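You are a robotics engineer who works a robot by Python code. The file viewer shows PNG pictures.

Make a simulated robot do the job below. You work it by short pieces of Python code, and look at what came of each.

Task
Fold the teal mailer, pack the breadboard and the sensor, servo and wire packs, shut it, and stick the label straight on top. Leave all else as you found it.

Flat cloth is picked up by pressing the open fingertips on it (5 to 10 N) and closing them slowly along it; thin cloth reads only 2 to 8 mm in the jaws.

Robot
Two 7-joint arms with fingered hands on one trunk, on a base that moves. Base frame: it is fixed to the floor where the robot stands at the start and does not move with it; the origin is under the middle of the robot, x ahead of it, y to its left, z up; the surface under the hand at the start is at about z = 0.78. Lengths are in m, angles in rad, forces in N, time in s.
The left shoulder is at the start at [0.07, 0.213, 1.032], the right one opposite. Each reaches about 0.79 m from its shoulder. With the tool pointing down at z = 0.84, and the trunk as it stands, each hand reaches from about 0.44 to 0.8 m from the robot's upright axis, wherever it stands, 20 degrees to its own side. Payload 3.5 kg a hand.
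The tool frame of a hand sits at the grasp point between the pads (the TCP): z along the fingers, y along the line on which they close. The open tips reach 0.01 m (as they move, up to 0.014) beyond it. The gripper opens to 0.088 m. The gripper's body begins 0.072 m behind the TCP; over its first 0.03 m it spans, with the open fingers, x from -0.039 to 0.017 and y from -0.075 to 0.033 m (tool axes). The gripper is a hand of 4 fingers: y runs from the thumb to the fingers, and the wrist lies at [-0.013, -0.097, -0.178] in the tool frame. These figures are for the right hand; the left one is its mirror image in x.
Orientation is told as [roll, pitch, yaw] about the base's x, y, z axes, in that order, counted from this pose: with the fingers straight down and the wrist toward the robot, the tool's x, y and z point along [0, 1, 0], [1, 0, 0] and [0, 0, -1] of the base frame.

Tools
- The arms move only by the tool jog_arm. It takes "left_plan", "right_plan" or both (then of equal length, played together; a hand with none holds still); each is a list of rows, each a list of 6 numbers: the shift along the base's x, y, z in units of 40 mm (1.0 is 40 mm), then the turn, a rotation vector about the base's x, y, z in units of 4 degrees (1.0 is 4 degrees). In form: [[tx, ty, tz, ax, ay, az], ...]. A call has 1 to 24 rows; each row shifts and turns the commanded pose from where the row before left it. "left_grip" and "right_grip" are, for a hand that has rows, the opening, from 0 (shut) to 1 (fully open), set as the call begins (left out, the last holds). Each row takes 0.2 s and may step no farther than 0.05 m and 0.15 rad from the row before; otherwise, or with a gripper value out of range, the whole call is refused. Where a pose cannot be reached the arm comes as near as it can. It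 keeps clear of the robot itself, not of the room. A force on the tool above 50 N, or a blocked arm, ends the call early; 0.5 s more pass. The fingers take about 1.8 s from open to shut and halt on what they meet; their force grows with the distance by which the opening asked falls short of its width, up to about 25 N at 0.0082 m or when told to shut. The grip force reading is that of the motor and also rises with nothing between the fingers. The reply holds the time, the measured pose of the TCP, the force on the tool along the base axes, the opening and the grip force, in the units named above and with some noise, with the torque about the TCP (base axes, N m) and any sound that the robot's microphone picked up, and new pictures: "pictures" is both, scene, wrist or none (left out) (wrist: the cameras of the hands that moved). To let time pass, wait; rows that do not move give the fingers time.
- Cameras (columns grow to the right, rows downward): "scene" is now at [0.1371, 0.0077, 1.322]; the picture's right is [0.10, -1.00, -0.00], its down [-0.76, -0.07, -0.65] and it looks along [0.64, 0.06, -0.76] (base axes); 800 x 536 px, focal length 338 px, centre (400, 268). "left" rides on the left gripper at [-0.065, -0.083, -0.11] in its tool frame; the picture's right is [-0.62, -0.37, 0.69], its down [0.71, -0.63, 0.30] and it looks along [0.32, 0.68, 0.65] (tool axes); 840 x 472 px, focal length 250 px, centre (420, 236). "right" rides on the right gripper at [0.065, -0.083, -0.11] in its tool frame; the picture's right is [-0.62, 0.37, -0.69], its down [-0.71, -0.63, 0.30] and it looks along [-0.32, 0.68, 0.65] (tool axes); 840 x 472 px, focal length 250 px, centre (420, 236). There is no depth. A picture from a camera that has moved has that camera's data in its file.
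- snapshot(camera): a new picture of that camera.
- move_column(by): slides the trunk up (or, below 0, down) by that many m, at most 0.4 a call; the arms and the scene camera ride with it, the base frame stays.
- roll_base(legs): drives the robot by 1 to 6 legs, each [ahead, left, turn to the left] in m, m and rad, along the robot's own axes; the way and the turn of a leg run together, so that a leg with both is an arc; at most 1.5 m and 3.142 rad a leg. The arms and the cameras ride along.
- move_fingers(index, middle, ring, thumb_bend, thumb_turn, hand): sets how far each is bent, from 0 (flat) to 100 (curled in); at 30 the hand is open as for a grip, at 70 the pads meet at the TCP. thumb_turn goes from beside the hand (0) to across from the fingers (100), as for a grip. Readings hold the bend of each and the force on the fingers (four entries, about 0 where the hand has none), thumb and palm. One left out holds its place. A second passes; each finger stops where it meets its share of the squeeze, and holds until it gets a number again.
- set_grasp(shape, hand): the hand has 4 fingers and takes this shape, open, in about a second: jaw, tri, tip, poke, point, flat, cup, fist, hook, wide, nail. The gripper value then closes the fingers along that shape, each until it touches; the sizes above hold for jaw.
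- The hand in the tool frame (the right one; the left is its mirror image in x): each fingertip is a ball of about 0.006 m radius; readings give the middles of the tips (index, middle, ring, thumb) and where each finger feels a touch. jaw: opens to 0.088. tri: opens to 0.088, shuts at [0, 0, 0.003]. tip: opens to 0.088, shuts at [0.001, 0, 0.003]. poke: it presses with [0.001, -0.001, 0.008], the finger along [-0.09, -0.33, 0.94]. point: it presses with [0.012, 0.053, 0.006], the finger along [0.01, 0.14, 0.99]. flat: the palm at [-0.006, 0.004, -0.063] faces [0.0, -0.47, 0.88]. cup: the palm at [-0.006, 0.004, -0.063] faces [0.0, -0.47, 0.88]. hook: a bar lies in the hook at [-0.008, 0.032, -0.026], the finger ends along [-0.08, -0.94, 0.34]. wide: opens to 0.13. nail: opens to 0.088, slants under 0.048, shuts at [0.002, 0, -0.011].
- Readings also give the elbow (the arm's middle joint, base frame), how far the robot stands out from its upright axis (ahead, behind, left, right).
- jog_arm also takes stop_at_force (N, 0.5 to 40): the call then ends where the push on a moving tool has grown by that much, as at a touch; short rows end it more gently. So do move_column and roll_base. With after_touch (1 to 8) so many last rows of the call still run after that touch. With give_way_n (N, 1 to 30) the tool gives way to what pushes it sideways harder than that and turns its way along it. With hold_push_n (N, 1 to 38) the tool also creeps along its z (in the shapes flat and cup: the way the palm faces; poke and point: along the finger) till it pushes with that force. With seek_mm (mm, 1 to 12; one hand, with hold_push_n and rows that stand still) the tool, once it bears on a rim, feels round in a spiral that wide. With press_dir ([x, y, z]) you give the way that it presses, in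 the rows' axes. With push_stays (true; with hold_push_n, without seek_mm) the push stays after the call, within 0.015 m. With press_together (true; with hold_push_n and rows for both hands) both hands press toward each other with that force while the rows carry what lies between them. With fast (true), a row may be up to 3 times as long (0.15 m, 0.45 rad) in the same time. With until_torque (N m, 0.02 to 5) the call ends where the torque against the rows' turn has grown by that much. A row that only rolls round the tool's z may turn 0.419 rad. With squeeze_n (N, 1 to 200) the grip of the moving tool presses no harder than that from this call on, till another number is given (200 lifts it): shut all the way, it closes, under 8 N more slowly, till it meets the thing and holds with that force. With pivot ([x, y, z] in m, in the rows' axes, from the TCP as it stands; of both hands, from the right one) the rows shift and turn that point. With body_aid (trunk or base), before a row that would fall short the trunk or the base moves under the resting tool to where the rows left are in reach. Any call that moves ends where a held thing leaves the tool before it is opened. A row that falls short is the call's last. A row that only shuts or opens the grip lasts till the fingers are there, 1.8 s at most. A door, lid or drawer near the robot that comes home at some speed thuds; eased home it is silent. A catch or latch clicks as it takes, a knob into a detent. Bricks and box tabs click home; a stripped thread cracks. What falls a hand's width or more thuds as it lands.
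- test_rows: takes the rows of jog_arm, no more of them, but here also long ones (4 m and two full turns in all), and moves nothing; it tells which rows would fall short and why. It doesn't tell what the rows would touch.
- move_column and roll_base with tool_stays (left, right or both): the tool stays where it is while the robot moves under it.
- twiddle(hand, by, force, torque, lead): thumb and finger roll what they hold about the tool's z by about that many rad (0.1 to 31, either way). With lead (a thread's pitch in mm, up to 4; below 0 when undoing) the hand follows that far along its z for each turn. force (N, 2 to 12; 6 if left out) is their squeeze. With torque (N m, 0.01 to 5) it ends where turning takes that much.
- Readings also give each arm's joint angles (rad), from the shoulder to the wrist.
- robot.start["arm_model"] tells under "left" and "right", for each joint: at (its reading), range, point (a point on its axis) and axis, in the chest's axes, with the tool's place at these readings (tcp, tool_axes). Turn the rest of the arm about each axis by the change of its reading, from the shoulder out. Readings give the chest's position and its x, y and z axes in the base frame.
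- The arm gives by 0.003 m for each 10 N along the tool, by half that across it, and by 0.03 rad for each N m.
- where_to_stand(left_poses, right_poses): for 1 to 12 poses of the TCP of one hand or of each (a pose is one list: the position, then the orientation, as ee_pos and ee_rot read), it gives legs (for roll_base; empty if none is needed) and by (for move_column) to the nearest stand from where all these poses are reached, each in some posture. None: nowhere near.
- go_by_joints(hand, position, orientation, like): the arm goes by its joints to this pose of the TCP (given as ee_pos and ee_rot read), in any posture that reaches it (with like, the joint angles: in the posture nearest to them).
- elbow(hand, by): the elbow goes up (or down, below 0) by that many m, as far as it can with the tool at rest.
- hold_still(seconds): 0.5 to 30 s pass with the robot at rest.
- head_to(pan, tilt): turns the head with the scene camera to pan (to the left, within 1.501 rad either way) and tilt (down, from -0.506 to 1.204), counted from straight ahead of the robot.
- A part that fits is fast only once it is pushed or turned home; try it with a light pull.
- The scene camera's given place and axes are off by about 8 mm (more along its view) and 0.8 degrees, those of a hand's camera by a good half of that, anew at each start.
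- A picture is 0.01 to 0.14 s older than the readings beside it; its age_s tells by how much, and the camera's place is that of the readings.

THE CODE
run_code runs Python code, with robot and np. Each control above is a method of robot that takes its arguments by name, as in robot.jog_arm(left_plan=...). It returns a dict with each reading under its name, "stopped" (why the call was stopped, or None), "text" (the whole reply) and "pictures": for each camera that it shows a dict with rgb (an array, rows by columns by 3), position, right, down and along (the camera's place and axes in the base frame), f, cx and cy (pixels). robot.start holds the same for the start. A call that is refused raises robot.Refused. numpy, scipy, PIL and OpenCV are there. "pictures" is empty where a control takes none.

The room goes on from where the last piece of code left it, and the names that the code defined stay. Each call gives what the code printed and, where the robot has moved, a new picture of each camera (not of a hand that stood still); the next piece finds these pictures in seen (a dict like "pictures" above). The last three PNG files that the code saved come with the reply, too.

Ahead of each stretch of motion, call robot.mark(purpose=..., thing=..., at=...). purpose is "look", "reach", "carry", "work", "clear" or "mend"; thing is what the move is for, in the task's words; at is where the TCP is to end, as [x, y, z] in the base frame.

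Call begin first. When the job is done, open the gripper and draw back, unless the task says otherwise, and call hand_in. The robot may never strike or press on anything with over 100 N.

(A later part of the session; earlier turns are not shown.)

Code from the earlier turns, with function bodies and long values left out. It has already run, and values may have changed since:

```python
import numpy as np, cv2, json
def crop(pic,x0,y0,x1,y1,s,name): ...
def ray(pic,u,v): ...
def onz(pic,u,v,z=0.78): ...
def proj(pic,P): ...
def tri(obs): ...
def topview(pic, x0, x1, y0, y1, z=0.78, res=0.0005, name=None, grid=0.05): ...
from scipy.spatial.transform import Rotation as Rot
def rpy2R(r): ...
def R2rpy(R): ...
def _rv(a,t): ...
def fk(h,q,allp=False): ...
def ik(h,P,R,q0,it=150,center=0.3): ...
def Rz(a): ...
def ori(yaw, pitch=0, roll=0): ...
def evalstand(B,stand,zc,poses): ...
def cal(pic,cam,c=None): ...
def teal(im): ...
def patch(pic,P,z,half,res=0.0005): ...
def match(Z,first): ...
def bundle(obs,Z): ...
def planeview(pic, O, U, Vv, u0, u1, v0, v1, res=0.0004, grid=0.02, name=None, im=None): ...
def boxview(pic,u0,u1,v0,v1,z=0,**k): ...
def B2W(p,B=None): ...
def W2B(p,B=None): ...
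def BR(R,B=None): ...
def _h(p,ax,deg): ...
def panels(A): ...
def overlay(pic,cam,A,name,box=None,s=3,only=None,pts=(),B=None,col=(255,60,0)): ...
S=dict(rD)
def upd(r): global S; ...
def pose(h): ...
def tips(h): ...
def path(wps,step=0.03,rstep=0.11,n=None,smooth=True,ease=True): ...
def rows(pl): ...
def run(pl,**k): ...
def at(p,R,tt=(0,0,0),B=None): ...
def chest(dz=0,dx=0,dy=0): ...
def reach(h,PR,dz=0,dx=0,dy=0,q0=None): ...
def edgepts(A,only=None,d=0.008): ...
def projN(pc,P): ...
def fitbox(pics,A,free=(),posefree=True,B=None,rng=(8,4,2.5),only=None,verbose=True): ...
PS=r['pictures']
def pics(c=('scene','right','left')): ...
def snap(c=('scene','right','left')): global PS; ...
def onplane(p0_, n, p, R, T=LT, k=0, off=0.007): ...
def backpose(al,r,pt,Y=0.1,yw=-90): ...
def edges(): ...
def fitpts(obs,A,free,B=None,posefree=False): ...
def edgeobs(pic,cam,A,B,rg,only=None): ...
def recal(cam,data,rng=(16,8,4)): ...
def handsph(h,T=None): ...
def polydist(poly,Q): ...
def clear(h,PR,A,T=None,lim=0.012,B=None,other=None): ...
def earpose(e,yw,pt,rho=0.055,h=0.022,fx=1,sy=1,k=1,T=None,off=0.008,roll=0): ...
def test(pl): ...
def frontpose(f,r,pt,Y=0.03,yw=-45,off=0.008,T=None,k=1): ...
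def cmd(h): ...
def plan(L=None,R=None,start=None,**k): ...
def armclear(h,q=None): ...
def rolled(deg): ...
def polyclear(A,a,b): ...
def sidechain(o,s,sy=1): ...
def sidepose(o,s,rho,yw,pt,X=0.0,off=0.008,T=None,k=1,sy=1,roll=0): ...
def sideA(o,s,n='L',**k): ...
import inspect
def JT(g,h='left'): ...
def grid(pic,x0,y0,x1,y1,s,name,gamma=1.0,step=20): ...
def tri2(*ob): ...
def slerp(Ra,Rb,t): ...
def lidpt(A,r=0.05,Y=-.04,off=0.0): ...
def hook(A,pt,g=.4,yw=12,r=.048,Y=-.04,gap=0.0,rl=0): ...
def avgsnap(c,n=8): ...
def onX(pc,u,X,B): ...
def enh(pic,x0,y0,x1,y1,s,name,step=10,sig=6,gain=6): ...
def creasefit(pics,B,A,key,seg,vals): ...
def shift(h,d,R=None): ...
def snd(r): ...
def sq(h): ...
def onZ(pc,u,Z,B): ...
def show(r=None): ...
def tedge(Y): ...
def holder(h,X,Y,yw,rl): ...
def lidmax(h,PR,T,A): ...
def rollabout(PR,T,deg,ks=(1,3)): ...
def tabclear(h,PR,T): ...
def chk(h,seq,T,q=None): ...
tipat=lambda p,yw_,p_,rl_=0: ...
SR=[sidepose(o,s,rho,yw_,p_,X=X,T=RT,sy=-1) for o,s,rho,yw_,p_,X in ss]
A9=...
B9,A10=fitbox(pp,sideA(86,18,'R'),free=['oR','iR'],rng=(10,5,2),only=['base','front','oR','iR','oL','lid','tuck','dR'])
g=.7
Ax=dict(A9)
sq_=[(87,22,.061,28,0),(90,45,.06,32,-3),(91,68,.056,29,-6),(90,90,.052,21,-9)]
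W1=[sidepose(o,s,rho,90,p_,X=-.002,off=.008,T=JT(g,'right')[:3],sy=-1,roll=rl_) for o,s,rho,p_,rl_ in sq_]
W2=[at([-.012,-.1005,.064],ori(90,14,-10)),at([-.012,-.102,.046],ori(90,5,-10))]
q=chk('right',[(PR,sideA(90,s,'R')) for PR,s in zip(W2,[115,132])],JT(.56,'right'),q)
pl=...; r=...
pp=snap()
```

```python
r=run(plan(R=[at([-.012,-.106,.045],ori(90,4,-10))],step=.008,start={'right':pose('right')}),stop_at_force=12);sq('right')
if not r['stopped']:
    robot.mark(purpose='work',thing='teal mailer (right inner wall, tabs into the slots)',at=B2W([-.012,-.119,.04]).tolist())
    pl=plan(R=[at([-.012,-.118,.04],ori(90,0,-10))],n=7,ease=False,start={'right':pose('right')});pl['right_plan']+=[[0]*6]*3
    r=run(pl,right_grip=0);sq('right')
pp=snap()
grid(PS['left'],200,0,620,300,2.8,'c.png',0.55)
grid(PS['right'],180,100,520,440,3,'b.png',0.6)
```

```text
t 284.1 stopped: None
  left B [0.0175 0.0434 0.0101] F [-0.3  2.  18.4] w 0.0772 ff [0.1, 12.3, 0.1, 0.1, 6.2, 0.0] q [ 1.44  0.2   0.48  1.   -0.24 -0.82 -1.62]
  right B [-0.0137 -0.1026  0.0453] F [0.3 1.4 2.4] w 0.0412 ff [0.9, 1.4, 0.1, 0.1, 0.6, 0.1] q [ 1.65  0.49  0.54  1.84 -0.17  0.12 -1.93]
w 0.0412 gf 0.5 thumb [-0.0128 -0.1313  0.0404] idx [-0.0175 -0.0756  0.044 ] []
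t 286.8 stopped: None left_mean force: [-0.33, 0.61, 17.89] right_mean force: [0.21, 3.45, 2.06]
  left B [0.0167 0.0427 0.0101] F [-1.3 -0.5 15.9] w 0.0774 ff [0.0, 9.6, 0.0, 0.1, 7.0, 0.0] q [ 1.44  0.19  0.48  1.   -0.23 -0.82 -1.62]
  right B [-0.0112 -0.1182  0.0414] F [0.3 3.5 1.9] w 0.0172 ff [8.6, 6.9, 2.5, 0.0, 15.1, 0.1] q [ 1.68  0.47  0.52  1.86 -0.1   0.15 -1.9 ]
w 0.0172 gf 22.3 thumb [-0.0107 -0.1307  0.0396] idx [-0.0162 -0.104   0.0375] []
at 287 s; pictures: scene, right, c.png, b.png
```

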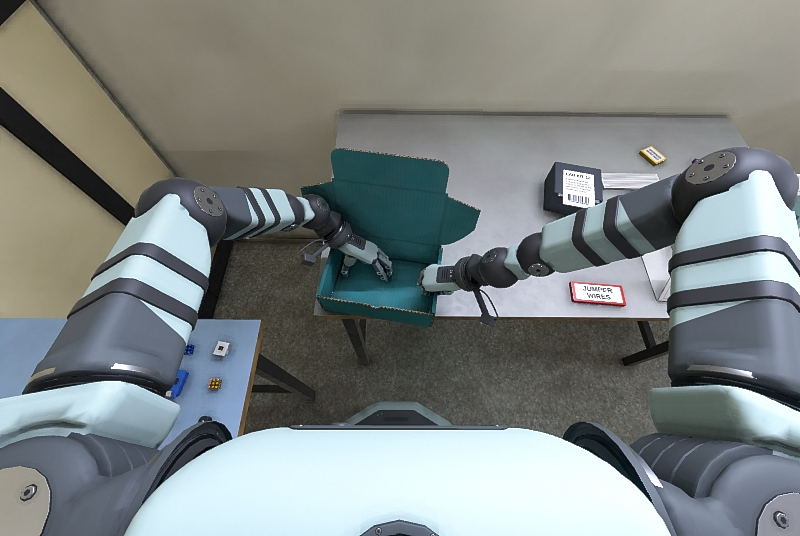

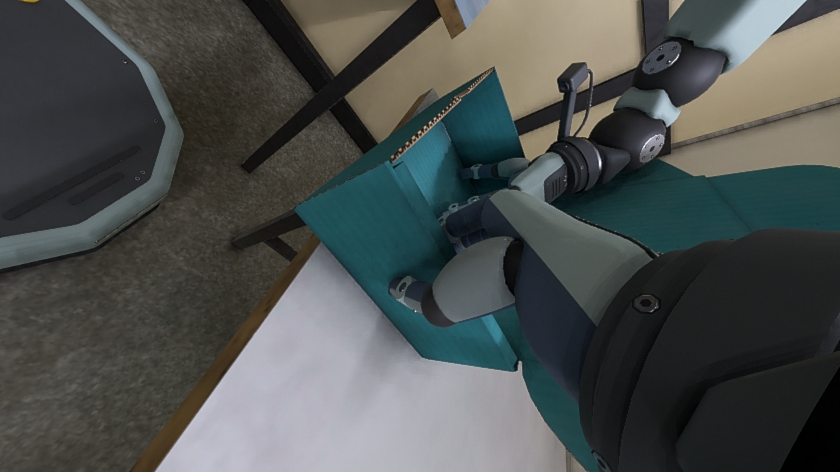

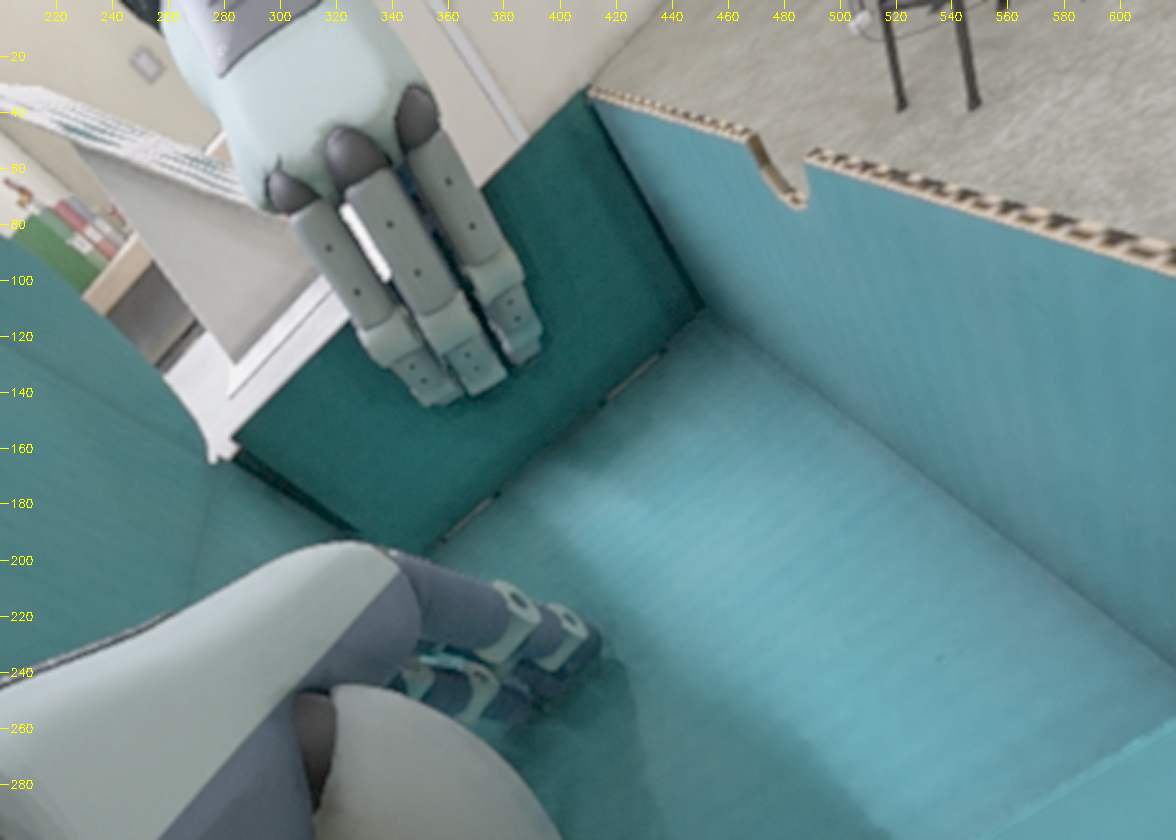

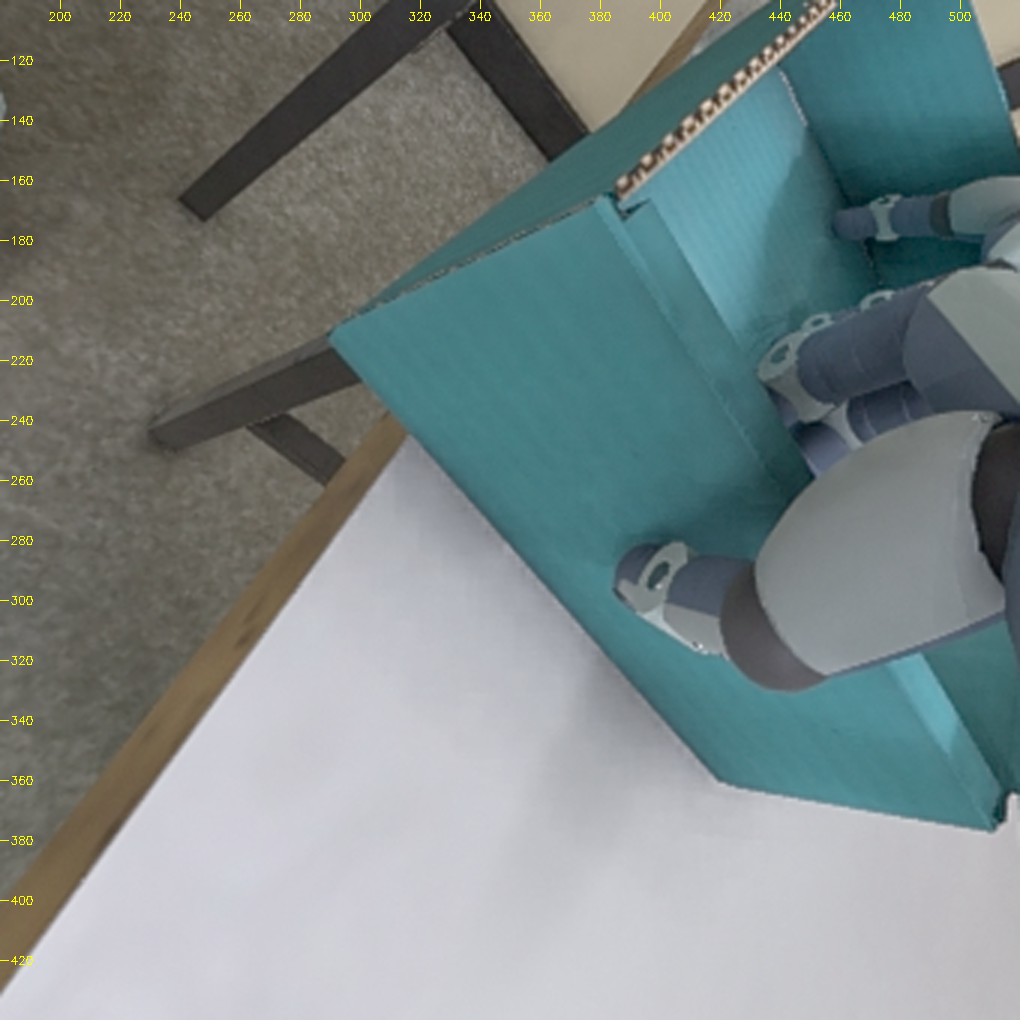

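```python
robot.mark(purpose='work',thing='teal mailer (right wall, press its top down)',at=B2W([-.012,-.118,.01]).tolist())
r=run({'right_plan':[[0]*6]*13},hold_push_n=31,press_dir=[0,0,-1]);sq('right')
heard=r.get('heard')
if not r['stopped'] and not (heard and str(heard).count('click')>=2):
    pR=avgsnap('left',2);grid(pR,300,80,480,220,6,'a.png',0.5,10)
    if S['right_width']<0.0165:
        r=run({'right_plan':[[0]*6]*8},hold_push_n=35,press_dir=[0,0,-1],squeeze_n=7,right_grip=0);sq('right')
pp=snap()
grid(PS['left'],200,0,620,300,2.8,'c.png',0.55)
grid(PS['right'],280,100,560,440,3,'b.png',0.6)
```

```text
t 290.7 stopped: None left_mean force: [0.6, 1.69, 17.79] right_mean force: [-2.76, -5.65, 20.82] heard: click, click
  left B [0.0177 0.0428 0.0092] F [ 1.   0.6 17.9] w 0.078 ff [0.0, 11.1, 0.1, 0.1, 7.1, 0.0] q [ 1.44  0.19  0.48  0.98 -0.23 -0.82 -1.62]
  right B [-0.0102 -0.1199  0.0186] F [-2.  -6.  21.8] w 0.0084 ff [12.8, 5.9, 2.1, 0.1, 27.4, 0.0] q [ 1.61  0.44  0.51  1.78 -0.14  0.15 -1.92]
w 0.0084 gf 25.6 thumb [-0.0089 -0.1302  0.0181] idx [-0.0177 -0.114   0.0155] ['heard: click, click']
at 291 s; pictures: scene, right, c.png, b.png
```

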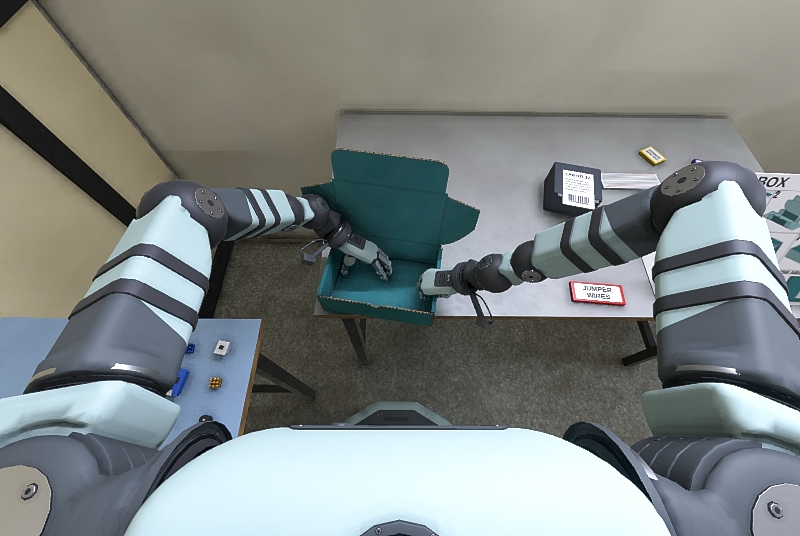

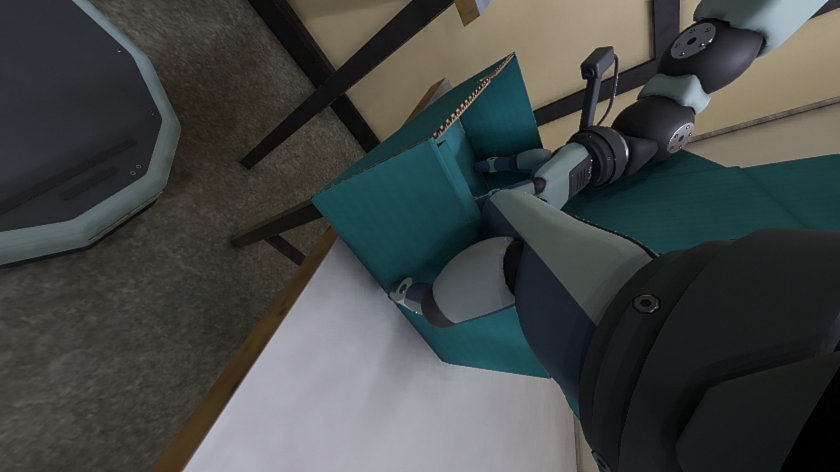

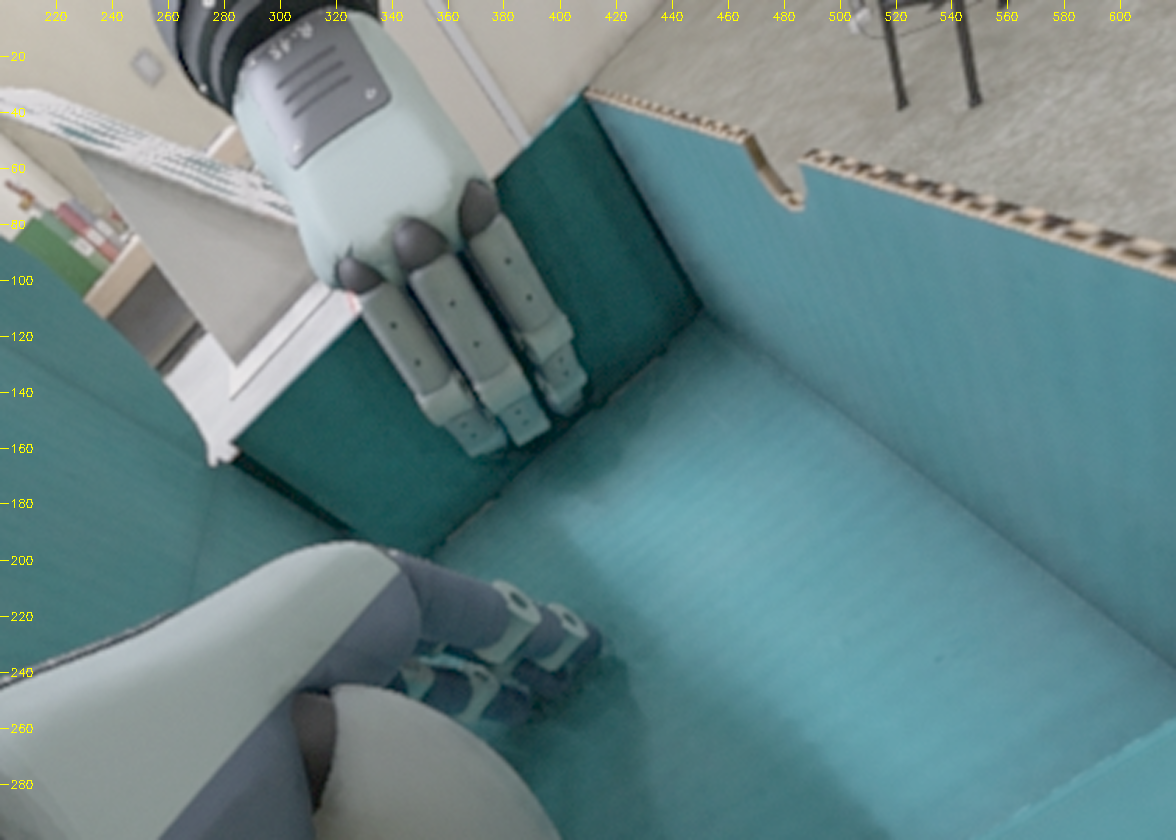

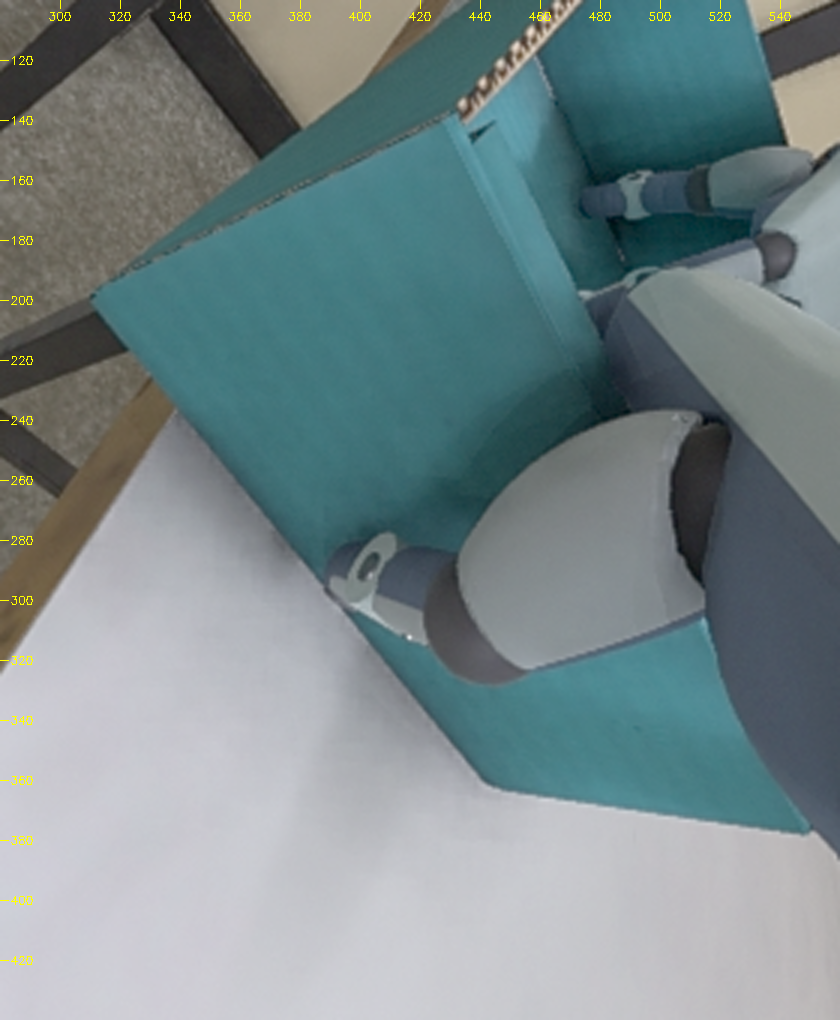

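```python
pS=avgsnap('scene',4);ps=cal(pS,'scene');W0={'o':np.zeros(3),'th':0.}
def gz(u,z,pc=None): return onZ(pc or ps,u,z,W0).round(3)
for n,u,z in [('sensor',(707,166),.80),('servo',(653,155),.80),('bb far right',(659,174),.79),('bb near right',(662,189),.79),('wires a',(570,282),.795),('wires b',(621,286),.795),('wires c',(625,304),.795),('wires d',(573,301),.795),
  ('card bottom left',(659,301),.783),('card foot far left',(634,233),.783),('table far right',(730,116),.781),('table front',(640,317),.781),('leg foot',(624,362),0)]:
    print(n,gz(u,z))
grid(pS,520,120,800,330,4.3,'a.png',0.8,10)
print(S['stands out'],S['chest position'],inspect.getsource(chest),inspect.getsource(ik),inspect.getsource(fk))
```

```text
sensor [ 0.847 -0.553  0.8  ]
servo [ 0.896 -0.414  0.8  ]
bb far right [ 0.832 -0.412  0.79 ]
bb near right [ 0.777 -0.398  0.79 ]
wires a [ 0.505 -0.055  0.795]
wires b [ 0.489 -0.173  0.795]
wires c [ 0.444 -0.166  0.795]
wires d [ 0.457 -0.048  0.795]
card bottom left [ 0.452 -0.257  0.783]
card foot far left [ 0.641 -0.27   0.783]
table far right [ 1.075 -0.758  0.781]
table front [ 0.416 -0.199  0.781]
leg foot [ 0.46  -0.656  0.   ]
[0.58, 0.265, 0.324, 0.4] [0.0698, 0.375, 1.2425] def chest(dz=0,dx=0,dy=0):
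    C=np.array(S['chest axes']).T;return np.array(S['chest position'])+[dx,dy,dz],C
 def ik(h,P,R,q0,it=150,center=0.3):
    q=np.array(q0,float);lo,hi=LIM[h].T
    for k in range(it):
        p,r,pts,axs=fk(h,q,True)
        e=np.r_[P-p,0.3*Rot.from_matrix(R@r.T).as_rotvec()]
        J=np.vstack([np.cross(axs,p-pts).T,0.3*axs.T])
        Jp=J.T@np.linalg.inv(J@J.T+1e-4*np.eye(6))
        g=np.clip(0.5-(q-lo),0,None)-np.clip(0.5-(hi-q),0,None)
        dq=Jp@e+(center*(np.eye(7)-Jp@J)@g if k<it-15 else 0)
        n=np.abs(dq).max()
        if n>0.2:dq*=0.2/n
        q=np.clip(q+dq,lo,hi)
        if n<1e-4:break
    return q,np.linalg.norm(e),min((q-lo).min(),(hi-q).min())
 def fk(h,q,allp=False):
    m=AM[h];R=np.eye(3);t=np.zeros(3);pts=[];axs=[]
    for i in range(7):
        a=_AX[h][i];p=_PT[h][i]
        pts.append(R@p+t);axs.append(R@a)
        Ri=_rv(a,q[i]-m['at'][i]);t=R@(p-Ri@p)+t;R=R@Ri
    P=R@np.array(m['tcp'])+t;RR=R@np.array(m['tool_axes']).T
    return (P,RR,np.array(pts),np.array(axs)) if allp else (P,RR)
at 294 s; pictures: a.png
```

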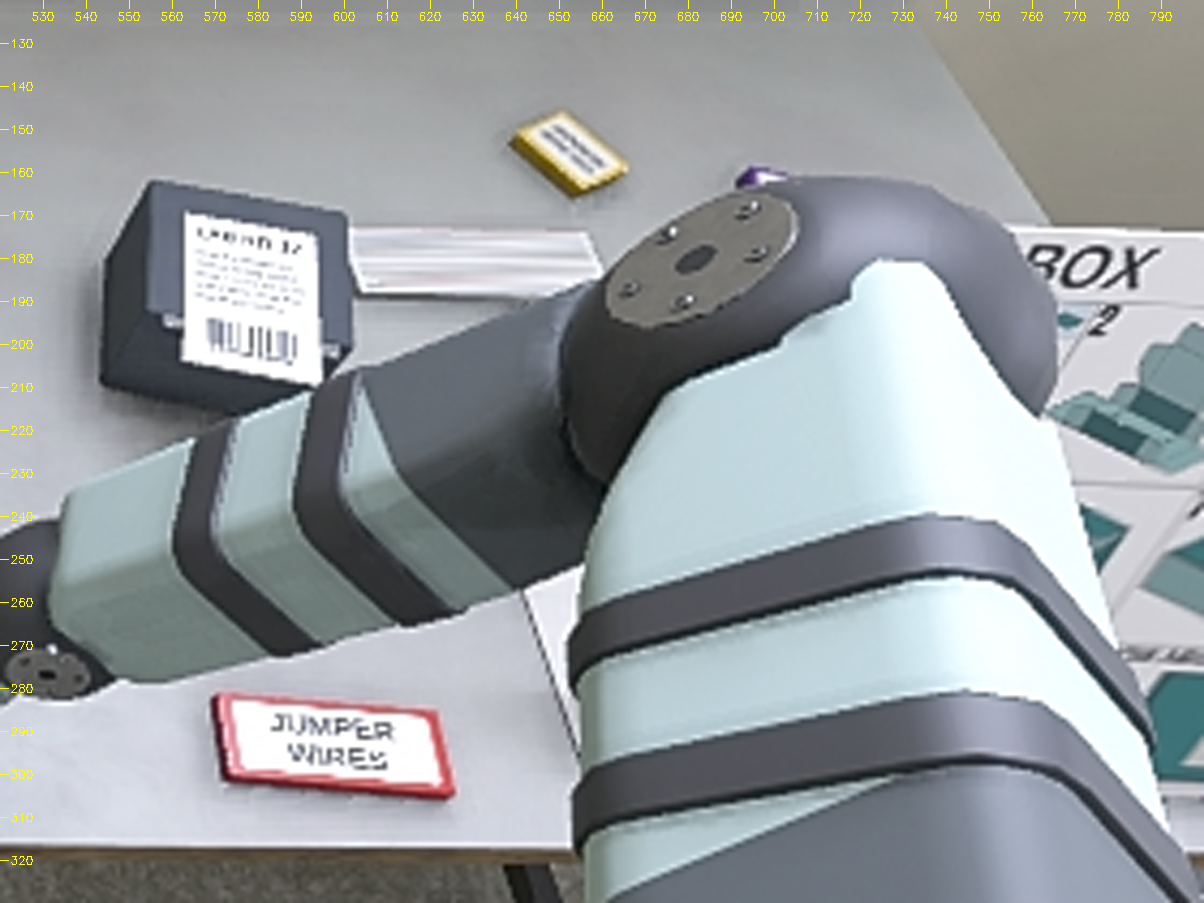

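```python
p0s=robot.start['pictures']['scene'];ps0=cal(p0s,'scene');print(ps0['position'],ps['position'])
grid(p0s,420,100,720,330,4,'b.png',0.8,10)
grid(pS,620,130,730,200,10,'a.png',0.8,5)
grid(pS,535,150,615,225,13,'c.png',0.7,5)
```

```text
[0.1351 0.0098 1.3172] [0.1854 0.3709 1.5112]
at 294 s; pictures: b.png, a.png, c.png
```

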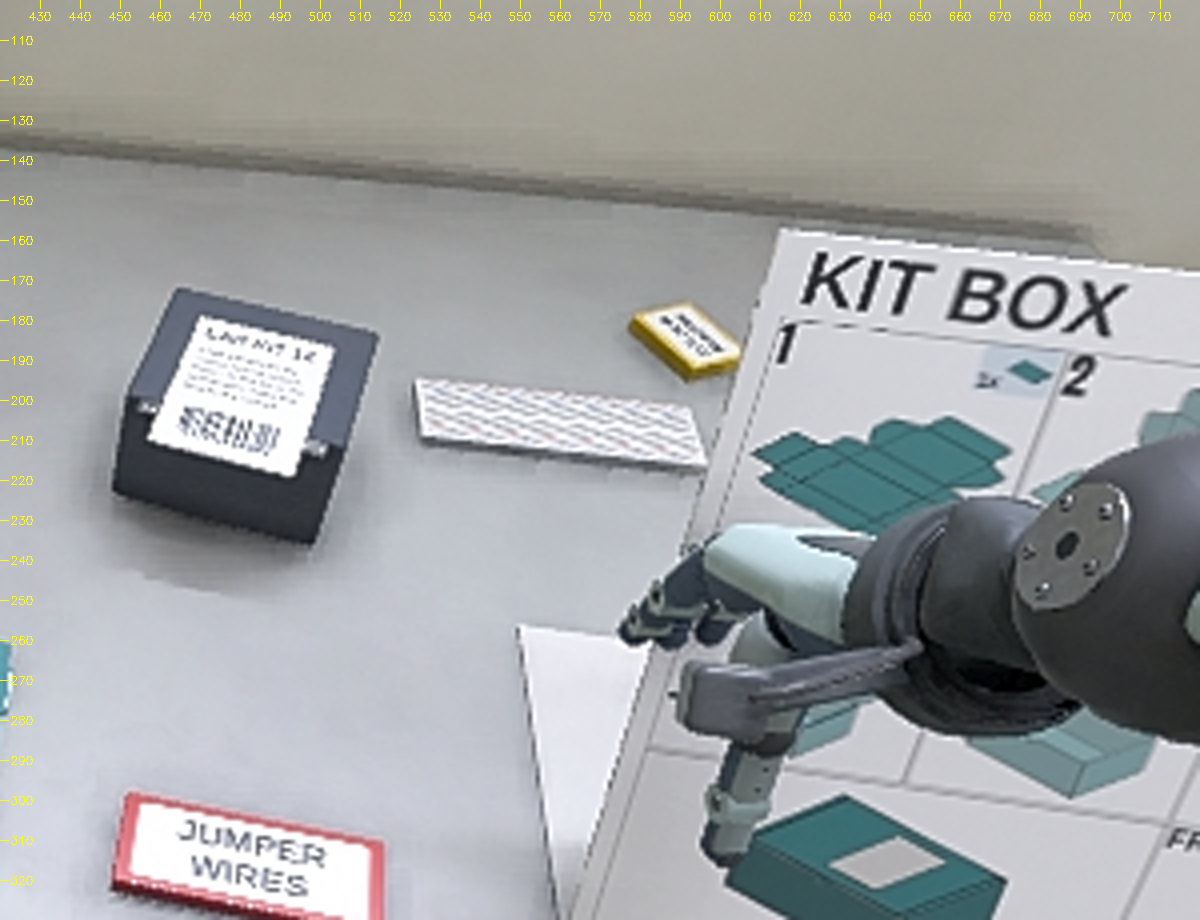

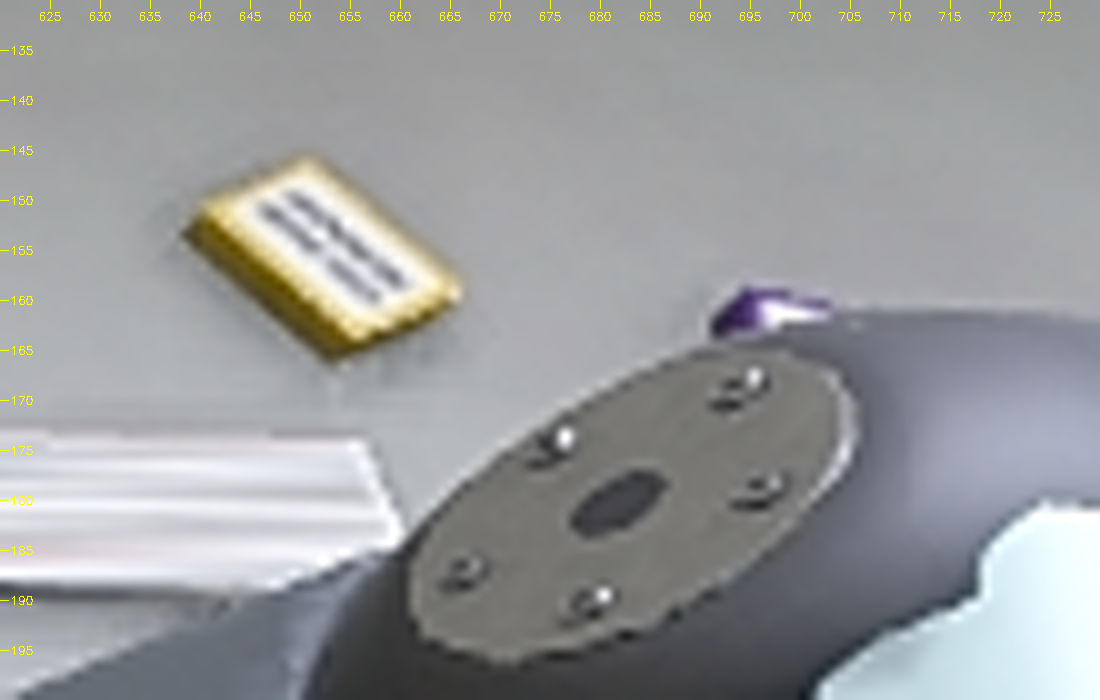

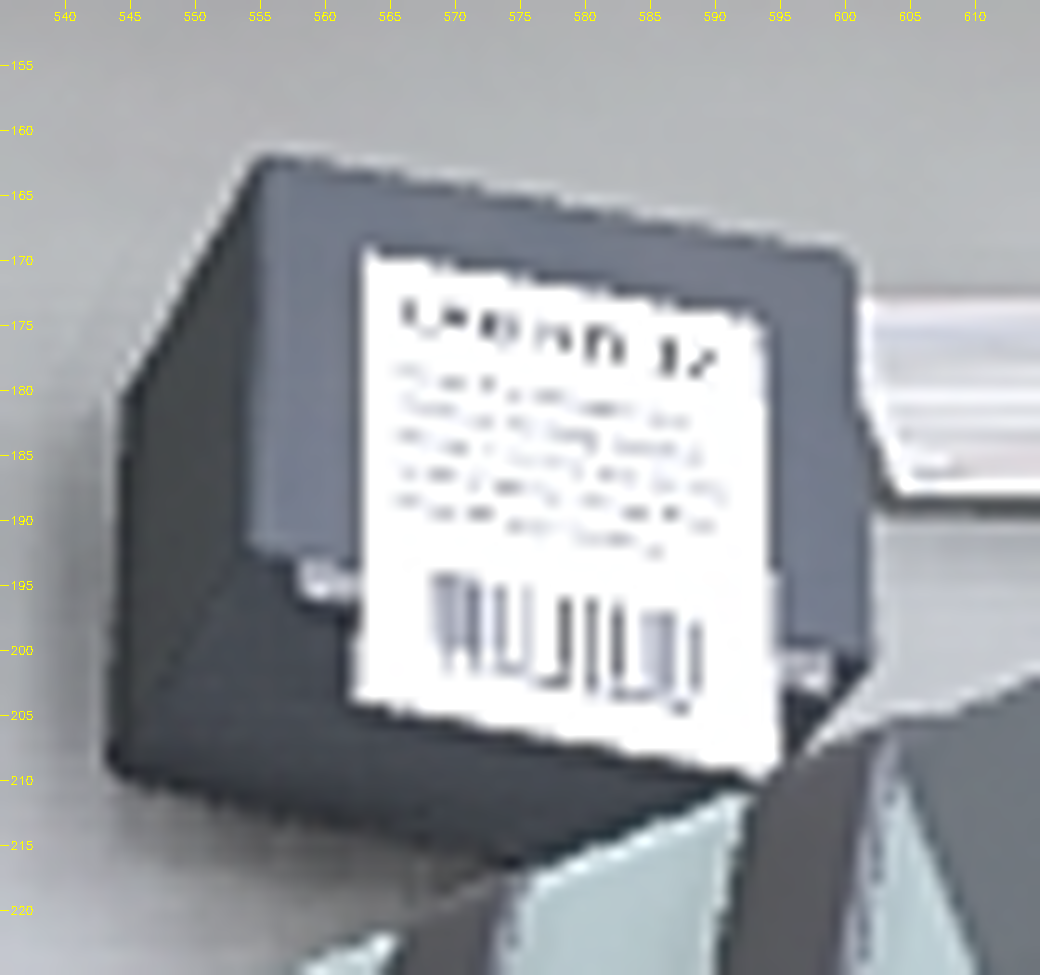

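```python
C={'disp top far left':[(464,172),(554.7,161.7)],'disp top far right':[(514.5,183),(600.7,169.3)],'disp top near left':[(452,199),(554,192)],'disp top near right':[(506.5,211.5),(602,201)],'disp foot near left':[(448,222.5),(543,209.5)],
'label far left':[(470.2,179),(563,169)],'label far right':[(503.7,186.3),(593.7,174.3)],'label near left':[(456.8,210),(562.2,204)],'label near right':[(493.7,219.2),(595.3,210.3)],
'servo far':[(592.5,175.3),(650.8,145.3)],'servo left':[(578.3,178.3),(640,150.5)],'servo near':[(592.5,191.5),(655.5,163.7)],'servo near foot':[(592,195),(653.5,166.5)],
'bb far right':[(592.5,202),(656.3,174)],'wires far left':[(451.7,298),(570.5,281.3)],'wires far right':[(516,310.5),(622.5,286)],'wires near left':[(448,319),(572.5,299.5)],'card top left':[(615,157),(724.5,172)]}
G={}
for n,(a,b) in C.items():
    P,e=tri2((ps0,a),(ps,b));G[n]=P;print(n,P.round(4),round(e,4))
for u in [(523.7,194.7),(524.7,209),(596.5,216),(592.5,202)]: print('bb',gz(u,.790,ps0))
print('servo',[gz(u,.795).tolist() for u in [(650.8,145.3),(666.5,158.7),(655.5,163.7),(640,150.5)]])
print('sensor',[gz(u,.797).tolist() for u in [(694.5,158.7),(719,163.5),(721,175.5),(697,170.5)]])
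```

```text
disp top far left [ 0.8308 -0.0822  0.8522] 0.0
disp top far right [ 0.7974 -0.1952  0.8539] 0.0001
disp top near left [ 0.7299 -0.0538  0.8503] 0.0003
disp top near right [ 0.6962 -0.1661  0.8523] 0.0011
disp foot near left [ 0.7291 -0.053   0.7813] 0.0006
label far left [ 0.8018 -0.0954  0.8543] 0.0003
label far right [ 0.7779 -0.1682  0.8572] 0.0001
label near left [ 0.69   -0.0629  0.8532] 0.0004
label near right [ 0.6652 -0.1364  0.8564] 0.0006
servo far [ 0.9477 -0.4366  0.7884] 0.0003
servo left [ 0.9253 -0.3929  0.791 ] 0.0006
servo near [ 0.8662 -0.4121  0.7955] 0.0
servo near foot [ 0.8686 -0.4167  0.7826] 0.0006
bb far right [ 0.8351 -0.4076  0.787 ] 0.0001
wires far left [ 0.5087 -0.0593  0.7912] 0.0002
wires far right [ 0.4886 -0.1753  0.7966] 0.0004
wires near left [ 0.4641 -0.0528  0.7874] 0.0003
card top left [ 0.6073 -0.2671  1.0417] 0.0015
bb [ 0.842 -0.241  0.79 ]
bb [ 0.787 -0.235  0.79 ]
bb [ 0.779 -0.401  0.79 ]
bb [ 0.831 -0.405  0.79 ]
servo [[0.94, -0.429, 0.795], [0.885, -0.453, 0.795], [0.867, -0.413, 0.795], [0.921, -0.388, 0.795]]
sensor [[0.879, -0.533, 0.797], [0.858, -0.596, 0.797], [0.813, -0.579, 0.797], [0.834, -0.519, 0.797]]
at 294 s; pictures: none, as the robot has not moved
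```

```python
ZT=.781
def chestat(st): x,y,hd,z=st;return np.array([x+.003,y-.002,z]),Rz(np.radians(hd))
CA,CB=np.array([.607,-.267,1.042]),np.array([.585,-.69,1.042])
CARD=np.array([[.452,-.257,.783],CA,CB,[.43,-.68,.783]])
def armpts(h,q,st):
    c,C_=chestat(st);p,r_,pts,_=fk(h,q,True);pts=c+pts@C_.T
    return np.vstack([np.linspace(pts[1],pts[3],8),np.linspace(pts[3],pts[5],10),pts[6]]),np.r_[[.06]*8,np.linspace(.058,.042,10),.04]
QN={'right':[1.65,.45,.5,1.6,-.15,0,-1.0],'left':[1.65,.45,.4,1.6,-.2,0,-1.0]}
def ev(h,st,P,R,q0=None):
    c,C_=chestat(st);q,e,m=ik(h,C_.T@(P-c),C_.T@R,QN[h] if q0 is None else q0,it=60)
    Q,Rr=armpts(h,q,st);dc=(polydist(CARD,Q)-Rr).min()
    L=(Q[8:]-c)@C_;body=(np.linalg.norm(np.maximum(np.c_[L[:,0]-.13,np.abs(L[:,1])-.16,L[:,2]-.35],0),axis=1)-Rr[8:]).min()
    return (m if e<2e-3 else -e*10),dc,body,q
PK={'bb':[(np.array([.81,-.32,ZT+.011]),-3)],'sensor':[(np.array([.846,-.557,ZT+.011]),-19)],'servo':[(np.array([.903,-.421,ZT+.011]),24),(np.array([.903,-.421,ZT+.011]),-66)],'wires':[(np.array([.477,-.113,ZT+.011]),-10)]}
import itertools,time
t0=time.time()
for h,sts in [('right',[(x,y,hd,z) for x,y,hd in [(.25,-.2,0),(.25,-.12,0),(.22,-.18,20),(.22,-.25,30),(.2,-.3,40)] for z in [1.17,1.24]]),('left',[(x,y,hd,z) for x,y,hd in [(.21,-.40,-20),(.2,-.36,-30),(.22,-.33,-40)] for z in [1.17,1.24]])]:
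    for st in sts:
        out=[]
        for n,l in PK.items():
            b=max((ev(h,st,P,ori(y_))[:3] for P,y_ in l),key=lambda z:z[0]);out.append('%s %.2f c%.0f b%.0f'%(n,b[0],b[1]*1000,b[2]*1000))
        for bx,by,th in ([(.56,.02,0),(.56,.02,30),(.58,.1,30)] if h=='right' else [(.55,.08,0),(.55,.08,25)]):
            b=ev(h,st,np.array([bx,by,ZT+.02]),ori(th));b2=ev(h,st,np.array([bx,by,ZT+.14]),ori(th));out.append('| %.2f/%.2f b%.0f'%(b[0],b2[0],min(b[2],b2[2])*1000))
        print(h,st,*out)
print(time.time()-t0)
```

```text
right (0.25, -0.2, 0, 1.17) bb 0.64 c24 b193 sensor 1.01 c28 b224 servo 0.77 c43 b205 wires -1.86 c26 b54 | -1.89/-1.76 b118 | 0.01/-0.66 b57 | -0.75/-1.74 b64
right (0.25, -0.2, 0, 1.24) bb 0.62 c25 b190 sensor 0.96 c35 b218 servo 0.70 c39 b190 wires 0.06 c44 b-42 | -0.07/-1.91 b39 | 0.14/-0.53 b57 | -0.79/-1.41 b40
right (0.25, -0.12, 0, 1.17) bb 0.83 c18 b207 sensor 1.11 c16 b233 servo 0.87 c27 b214 wires -1.64 c65 b15 | -1.00/-0.78 b85 | 0.08/0.02 b57 | 0.04/-0.49 b77
right (0.25, -0.12, 0, 1.24) bb 0.80 c22 b206 sensor 0.94 c22 b224 servo 0.47 c14 b191 wires 0.07 c46 b-42 | -0.55/-0.98 b64 | 0.34/0.00 b57 | 0.14/-0.34 b77
right (0.22, -0.18, 20, 1.17) bb 0.71 c37 b231 sensor 0.95 c32 b265 servo 1.18 c64 b246 wires -0.87 c114 b38 | -0.25/-0.19 b110 | 0.16/0.15 b121 | 0.13/0.05 b130
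right (0.22, -0.18, 20, 1.24) bb 0.90 c41 b230 sensor 1.24 c49 b257 servo 0.94 c70 b237 wires -0.15 c31 b-30 | -0.10/-0.22 b123 | 0.33/0.13 b121 | 0.23/0.06 b125
right (0.22, -0.25, 30, 1.17) bb 0.64 c51 b234 sensor 0.59 c36 b283 servo 1.02 c87 b257 wires -0.65 c112 b70 | -0.24/-0.20 b117 | 0.16/0.15 b127 | 0.12/0.04 b133
right (0.22, -0.25, 30, 1.24) bb 0.82 c53 b234 sensor 1.03 c64 b270 servo 1.19 c99 b250 wires -0.65 c111 b64 | -0.11/-0.24 b123 | 0.30/0.13 b148 | 0.18/0.06 b126
right (0.2, -0.3, 40, 1.17) bb 0.65 c54 b243 sensor 0.50 c67 b271 servo 0.90 c90 b269 wires -0.15 c134 b96 | -0.05/-0.03 b115 | 0.26/0.24 b138 | 0.19/0.14 b147
right (0.2, -0.3, 40, 1.24) bb 0.83 c56 b243 sensor 0.99 c66 b282 servo 1.23 c105 b261 wires -0.16 c134 b95 | 0.05/-0.05 b134 | 0.36/0.23 b160 | 0.21/0.16 b139
left (0.21, -0.4, -20, 1.17) bb 0.79 c35 b217 sensor 0.43 c29 b178 servo 0.66 c36 b200 wires 0.05 c160 b155 | 0.38/0.26 b237 | 0.49/0.29 b222
left (0.21, -0.4, -20, 1.24) bb 0.93 c37 b218 sensor 0.36 c19 b160 servo 0.22 c11 b151 wires 0.22 c160 b155 | 0.48/0.31 b267 | 0.64/0.39 b256
left (0.2, -0.36, -30, 1.17) bb 0.73 c42 b228 sensor 0.51 c41 b185 servo 0.83 c58 b216 wires 0.00 c160 b129 | 0.18/0.12 b252 | 0.34/0.21 b239
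left (0.2, -0.36, -30, 1.24) bb 0.91 c44 b229 sensor 0.46 c33 b172 servo 0.42 c23 b163 wires 0.06 c160 b129 | 0.30/0.12 b278 | 0.45/0.27 b271
left (0.22, -0.33, -40, 1.17) bb 0.56 c56 b237 sensor 0.69 c72 b198 servo 1.10 c89 b234 wires -0.69 c134 b80 | -0.81/-0.70 b267 | -0.28/0.00 b239
left (0.22, -0.33, -40, 1.24) bb 0.75 c59 b239 sensor 0.65 c69 b191 servo 0.90 c106 b225 wires 0.00 c160 b91 | 0.37/-1.02 b266 | 0.46/-0.20 b240
5.6646950244903564
at 294 s; pictures: none, as the robot has not moved
```

```python
PK['wires']=[(np.array([.477,-.113,ZT+.011]),170)]
def Bof(x,y,th): return {'o':np.array([x,y,.7828]),'th':np.radians(th)}
def qseed(h,yrel):
    q=np.array(QN[h]);q[6]=np.clip((-1 if h=='right' else 1)*np.radians(yrel)*1.0+(.0),-2.9,2.9);return q
for st,Bt in [((.2,-.1,40,1.24),Bof(.60,.21,35)),((.17,-.12,35,1.24),Bof(.60,.19,33)),((.17,-.14,38,1.24),Bof(.59,.19,38)),((.15,-.13,32,1.24),Bof(.59,.18,32)),((.17,-.14,38,1.27),Bof(.59,.19,38))]:
    out=[]
    for n,l in PK.items():
        P,y_=l[0];b=ev('right',st,P,ori(y_),qseed('right',y_-st[2]));b2=ev('right',st,P+[0,0,.12],ori(y_),b[3]);out.append('%s %.2f/%.2f c%.0f b%.0f'%(n,b[0],b2[0],min(b[1],b2[1])*1000,min(b[2],b2[2])*1000))
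    for p,y_ in [([.015,0],0),([.015,.06],0),([.012,-.06],90)]:
        b=ev('right',st,*at([*p,.012],ori(y_),B=Bt),qseed('right',y_));b2=ev('right',st,*at([*p,.12],ori(y_),B=Bt),b[3]);out.append('| %.2f/%.2f b%.0f'%(b[0],b2[0],min(b[2],b2[2])*1000))
    print(st,*out)
    out=[]
    for h,sy in [('right',-1),('left',1)]:
        q=None
        for f,ph in [(92,50),(92,90),(45,90),(20,90),(0,90)]:
            Tm=panels({'back':88,'lid':92-ph,'dL':f,'dR':f})[1]['dL' if sy>0 else 'dR'];p=(Tm@[.157+.105,sy*(.112+.047),0,1])[:3]
            Rb=Rot.from_euler('y',ph-90,degrees=True).as_matrix()@ori(-sy*(180-f),-12)
            b=ev(h,st,*at(p,Rb,B=Bt),qseed(h,-sy*90) if q is None else q);q=b[3];out.append('%.2f'%b[0])
        out.append(str(np.round(q,1)))
    print('    flaps',*out)
```

```text
(0.2, -0.1, 40, 1.24) bb 0.82/0.53 c51 b226 sensor 0.65/0.60 c17 b278 servo 0.60/0.67 c48 b268 wires 0.39/0.08 c105 b100 | 0.42/0.44 b172 | 0.30/0.30 b155 | 0.65/0.72 b193
    flaps 0.38 0.71 0.56 0.45 0.41 [ 1.7  0.   0.   0.6 -0.6 -1.6 -2.5] 0.50 0.56 0.42 0.33 -0.21 [ 1.5 -0.2  0.   0.2 -0.  -1.8 -3. ]
(0.17, -0.12, 35, 1.24) bb 0.95/0.65 c40 b221 sensor 0.81/0.67 c32 b267 servo 0.43/0.85 c16 b250 wires 0.45/0.26 c93 b143 | 0.37/0.43 b165 | 0.21/0.29 b145 | 0.54/0.62 b181
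    flaps 0.51 0.61 0.46 0.36 -0.13 [ 1.5 -0.1  0.1  0.1  0.  -1.8 -3. ] 0.54 0.59 0.47 -0.06 -0.27 [ 1.6 -0.1  0.   0.3 -0.  -1.7 -3. ]
(0.17, -0.14, 38, 1.24) bb 0.91/0.62 c43 b220 sensor 0.92/0.64 c40 b266 servo 0.49/0.83 c30 b255 wires 0.46/0.26 c89 b145 | 0.38/0.46 b167 | 0.23/0.32 b149 | 0.52/0.61 b178
    flaps 0.54 0.59 0.45 -0.06 -0.21 [ 1.6 -0.1  0.1  0.3 -0.  -1.7 -3. ] 0.54 0.59 0.47 -0.05 -0.22 [ 1.6 -0.1  0.   0.3 -0.  -1.7 -3. ]
(0.15, -0.13, 32, 1.24) bb 1.05/0.74 c32 b218 sensor 0.69/0.82 c18 b257 servo -0.08/-2.62 c-20 b217 wires 0.47/0.37 c86 b173 | 0.32/0.40 b159 | 0.13/0.25 b135 | 0.46/0.56 b172
    flaps 0.58 0.54 0.39 -0.11 -0.26 [ 1.6 -0.2  0.1  0.3  0.  -1.7 -3. ] 0.54 0.63 0.51 -0.06 -0.30 [ 1.6 -0.1  0.   0.3 -0.  -1.7 -3. ]
(0.17, -0.14, 38, 1.27) bb 1.01/0.68 c43 b229 sensor 0.75/0.79 c36 b263 servo 0.36/1.01 c18 b241 wires 0.47/0.32 c92 b145 | 0.36/0.48 b158 | 0.20/0.34 b137 | 0.48/0.59 b164
    flaps 0.61 0.58 0.44 -0.10 -0.25 [ 1.6 -0.1  0.   0.3 -0.  -1.6 -3. ] 0.61 0.58 0.46 -0.09 -0.25 [ 1.6 -0.1  0.   0.4 -0.  -1.6 -3. ]
at 294 s; pictures: none, as the robot has not moved
```

```python
A9.update(oR=90,sR=90,iR=90,eFR=90,eBR=90,front=90,back=87,lid=-4,dL=4,dR=-1)
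P,R=pose('left')
WL=[(P+[0,0,.003],R),at([-.002,.04,.05],ori(-86,0,3)),at([-.025,.06,.112],ori(-84,-3,6)),at([-.06,.17,.15],ori(-76,0,5)),at([-.07,.26,.18],ori(-65,0,0))]
pa=[cmd('left')]+path(WL,step=.033)
q=None
for i,PR in enumerate(pa):
    m,q=reach('left',PR,q0=q);print(W2B(PR[0]).round(3),m,clear('left',PR,{**A9,'lid':3},T=JT(1),other=pose('right')))
Lp=rows(pa);Pr,Rr_=pose('right');Rp=rows([cmd('right'),(Pr+[0,0,-.0003],Rr_)]);Rp+=[[0]*6]*(len(Lp)-1)
pl={'left_plan':Lp,'right_plan':Rp}
robot.mark(purpose='clear',thing='teal mailer',at=WL[-1][0].tolist())
if test(pl): r=run(pl)
pp=snap()
B9,A10=fitbox(pp,{**A9,'lid':0},free=['lid','tuck','dL','dR'],rng=(10,5,2),only=['base','front','oR','oL','lid','tuck','dR','dL'])
print(creasefit(pp[:1],B9,A10,'back',('back',(.157,-.08),(.157,.08)),np.arange(80,96,.25)))
overlay(PS['scene'],'scene',A10,'a.png',box=(280,140,520,345),s=4.5,B=B9)
```

```text
[0.017 0.042 0.004] 0.58 cuff/dL:-21 cuff/lid:-7 tip3/base:-6 tip2/base:-5 tip1/base:-5 tip0/base:-1 cuff/sL:6
[0.018 0.043 0.012] 0.59 cuff/dL:-22 cuff/lid:-8 tip3/base:2 tip2/base:3 tip1/base:4 palm/lid:7 tip0/base:8
[0.015 0.042 0.016] 0.61 cuff/dL:-11 cuff/lid:1 tip3/base:6 tip1/base:7 tip2/base:8 tip0/base:11
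[0.007 0.041 0.029] 0.63 
[-0.     0.04   0.046] 0.65 
[-0.01   0.043  0.071] 0.67 
[-0.021  0.054  0.103] 0.71 
[-0.03  0.07  0.12] 0.63 
[-0.039  0.095  0.13 ] 0.58 
[-0.049  0.127  0.138] 0.55 
[-0.058  0.159  0.147] 0.55 
[-0.063  0.188  0.156] 0.56 
[-0.067  0.217  0.166] 0.58 
[-0.07   0.247  0.176] 0.60 
[-0.07  0.26  0.18] 0.58 
14 rows: ok
t 297.7 stopped: None
  left B [-0.0722  0.2622  0.1774] F [-0.3 -0.7  0.2] w 0.0814 ff [0.0, 0.1, 0.0, 0.0, 0.0, 0.0] q [ 2.41  0.78 -0.14  1.87 -0.19 -0.55 -1.82]
  right B [-0.0102 -0.1202  0.0182] F [ 1.4 -3.  11.7] w 0.008 ff [12.0, 5.9, 2.1, 0.0, 23.1, 0.0] q [ 1.61  0.44  0.51  1.79 -0.14  0.16 -1.92]
fit: shift [ 0.0006 -0.0004] turn -0.45 {'lid': 1.6, 'tuck': 5.0, 'dL': 4.0, 'dR': -3.7} med 0.46 {'base': 110, 'front': 113, 'lid': 9, 'tuck': 70, 'dL': 46, 'oL': 73, 'dR': 44, 'oR': 50}
[('scene', np.float64(86.25), -5.3)]
at 298 s; pictures: scene, left, a.png
```

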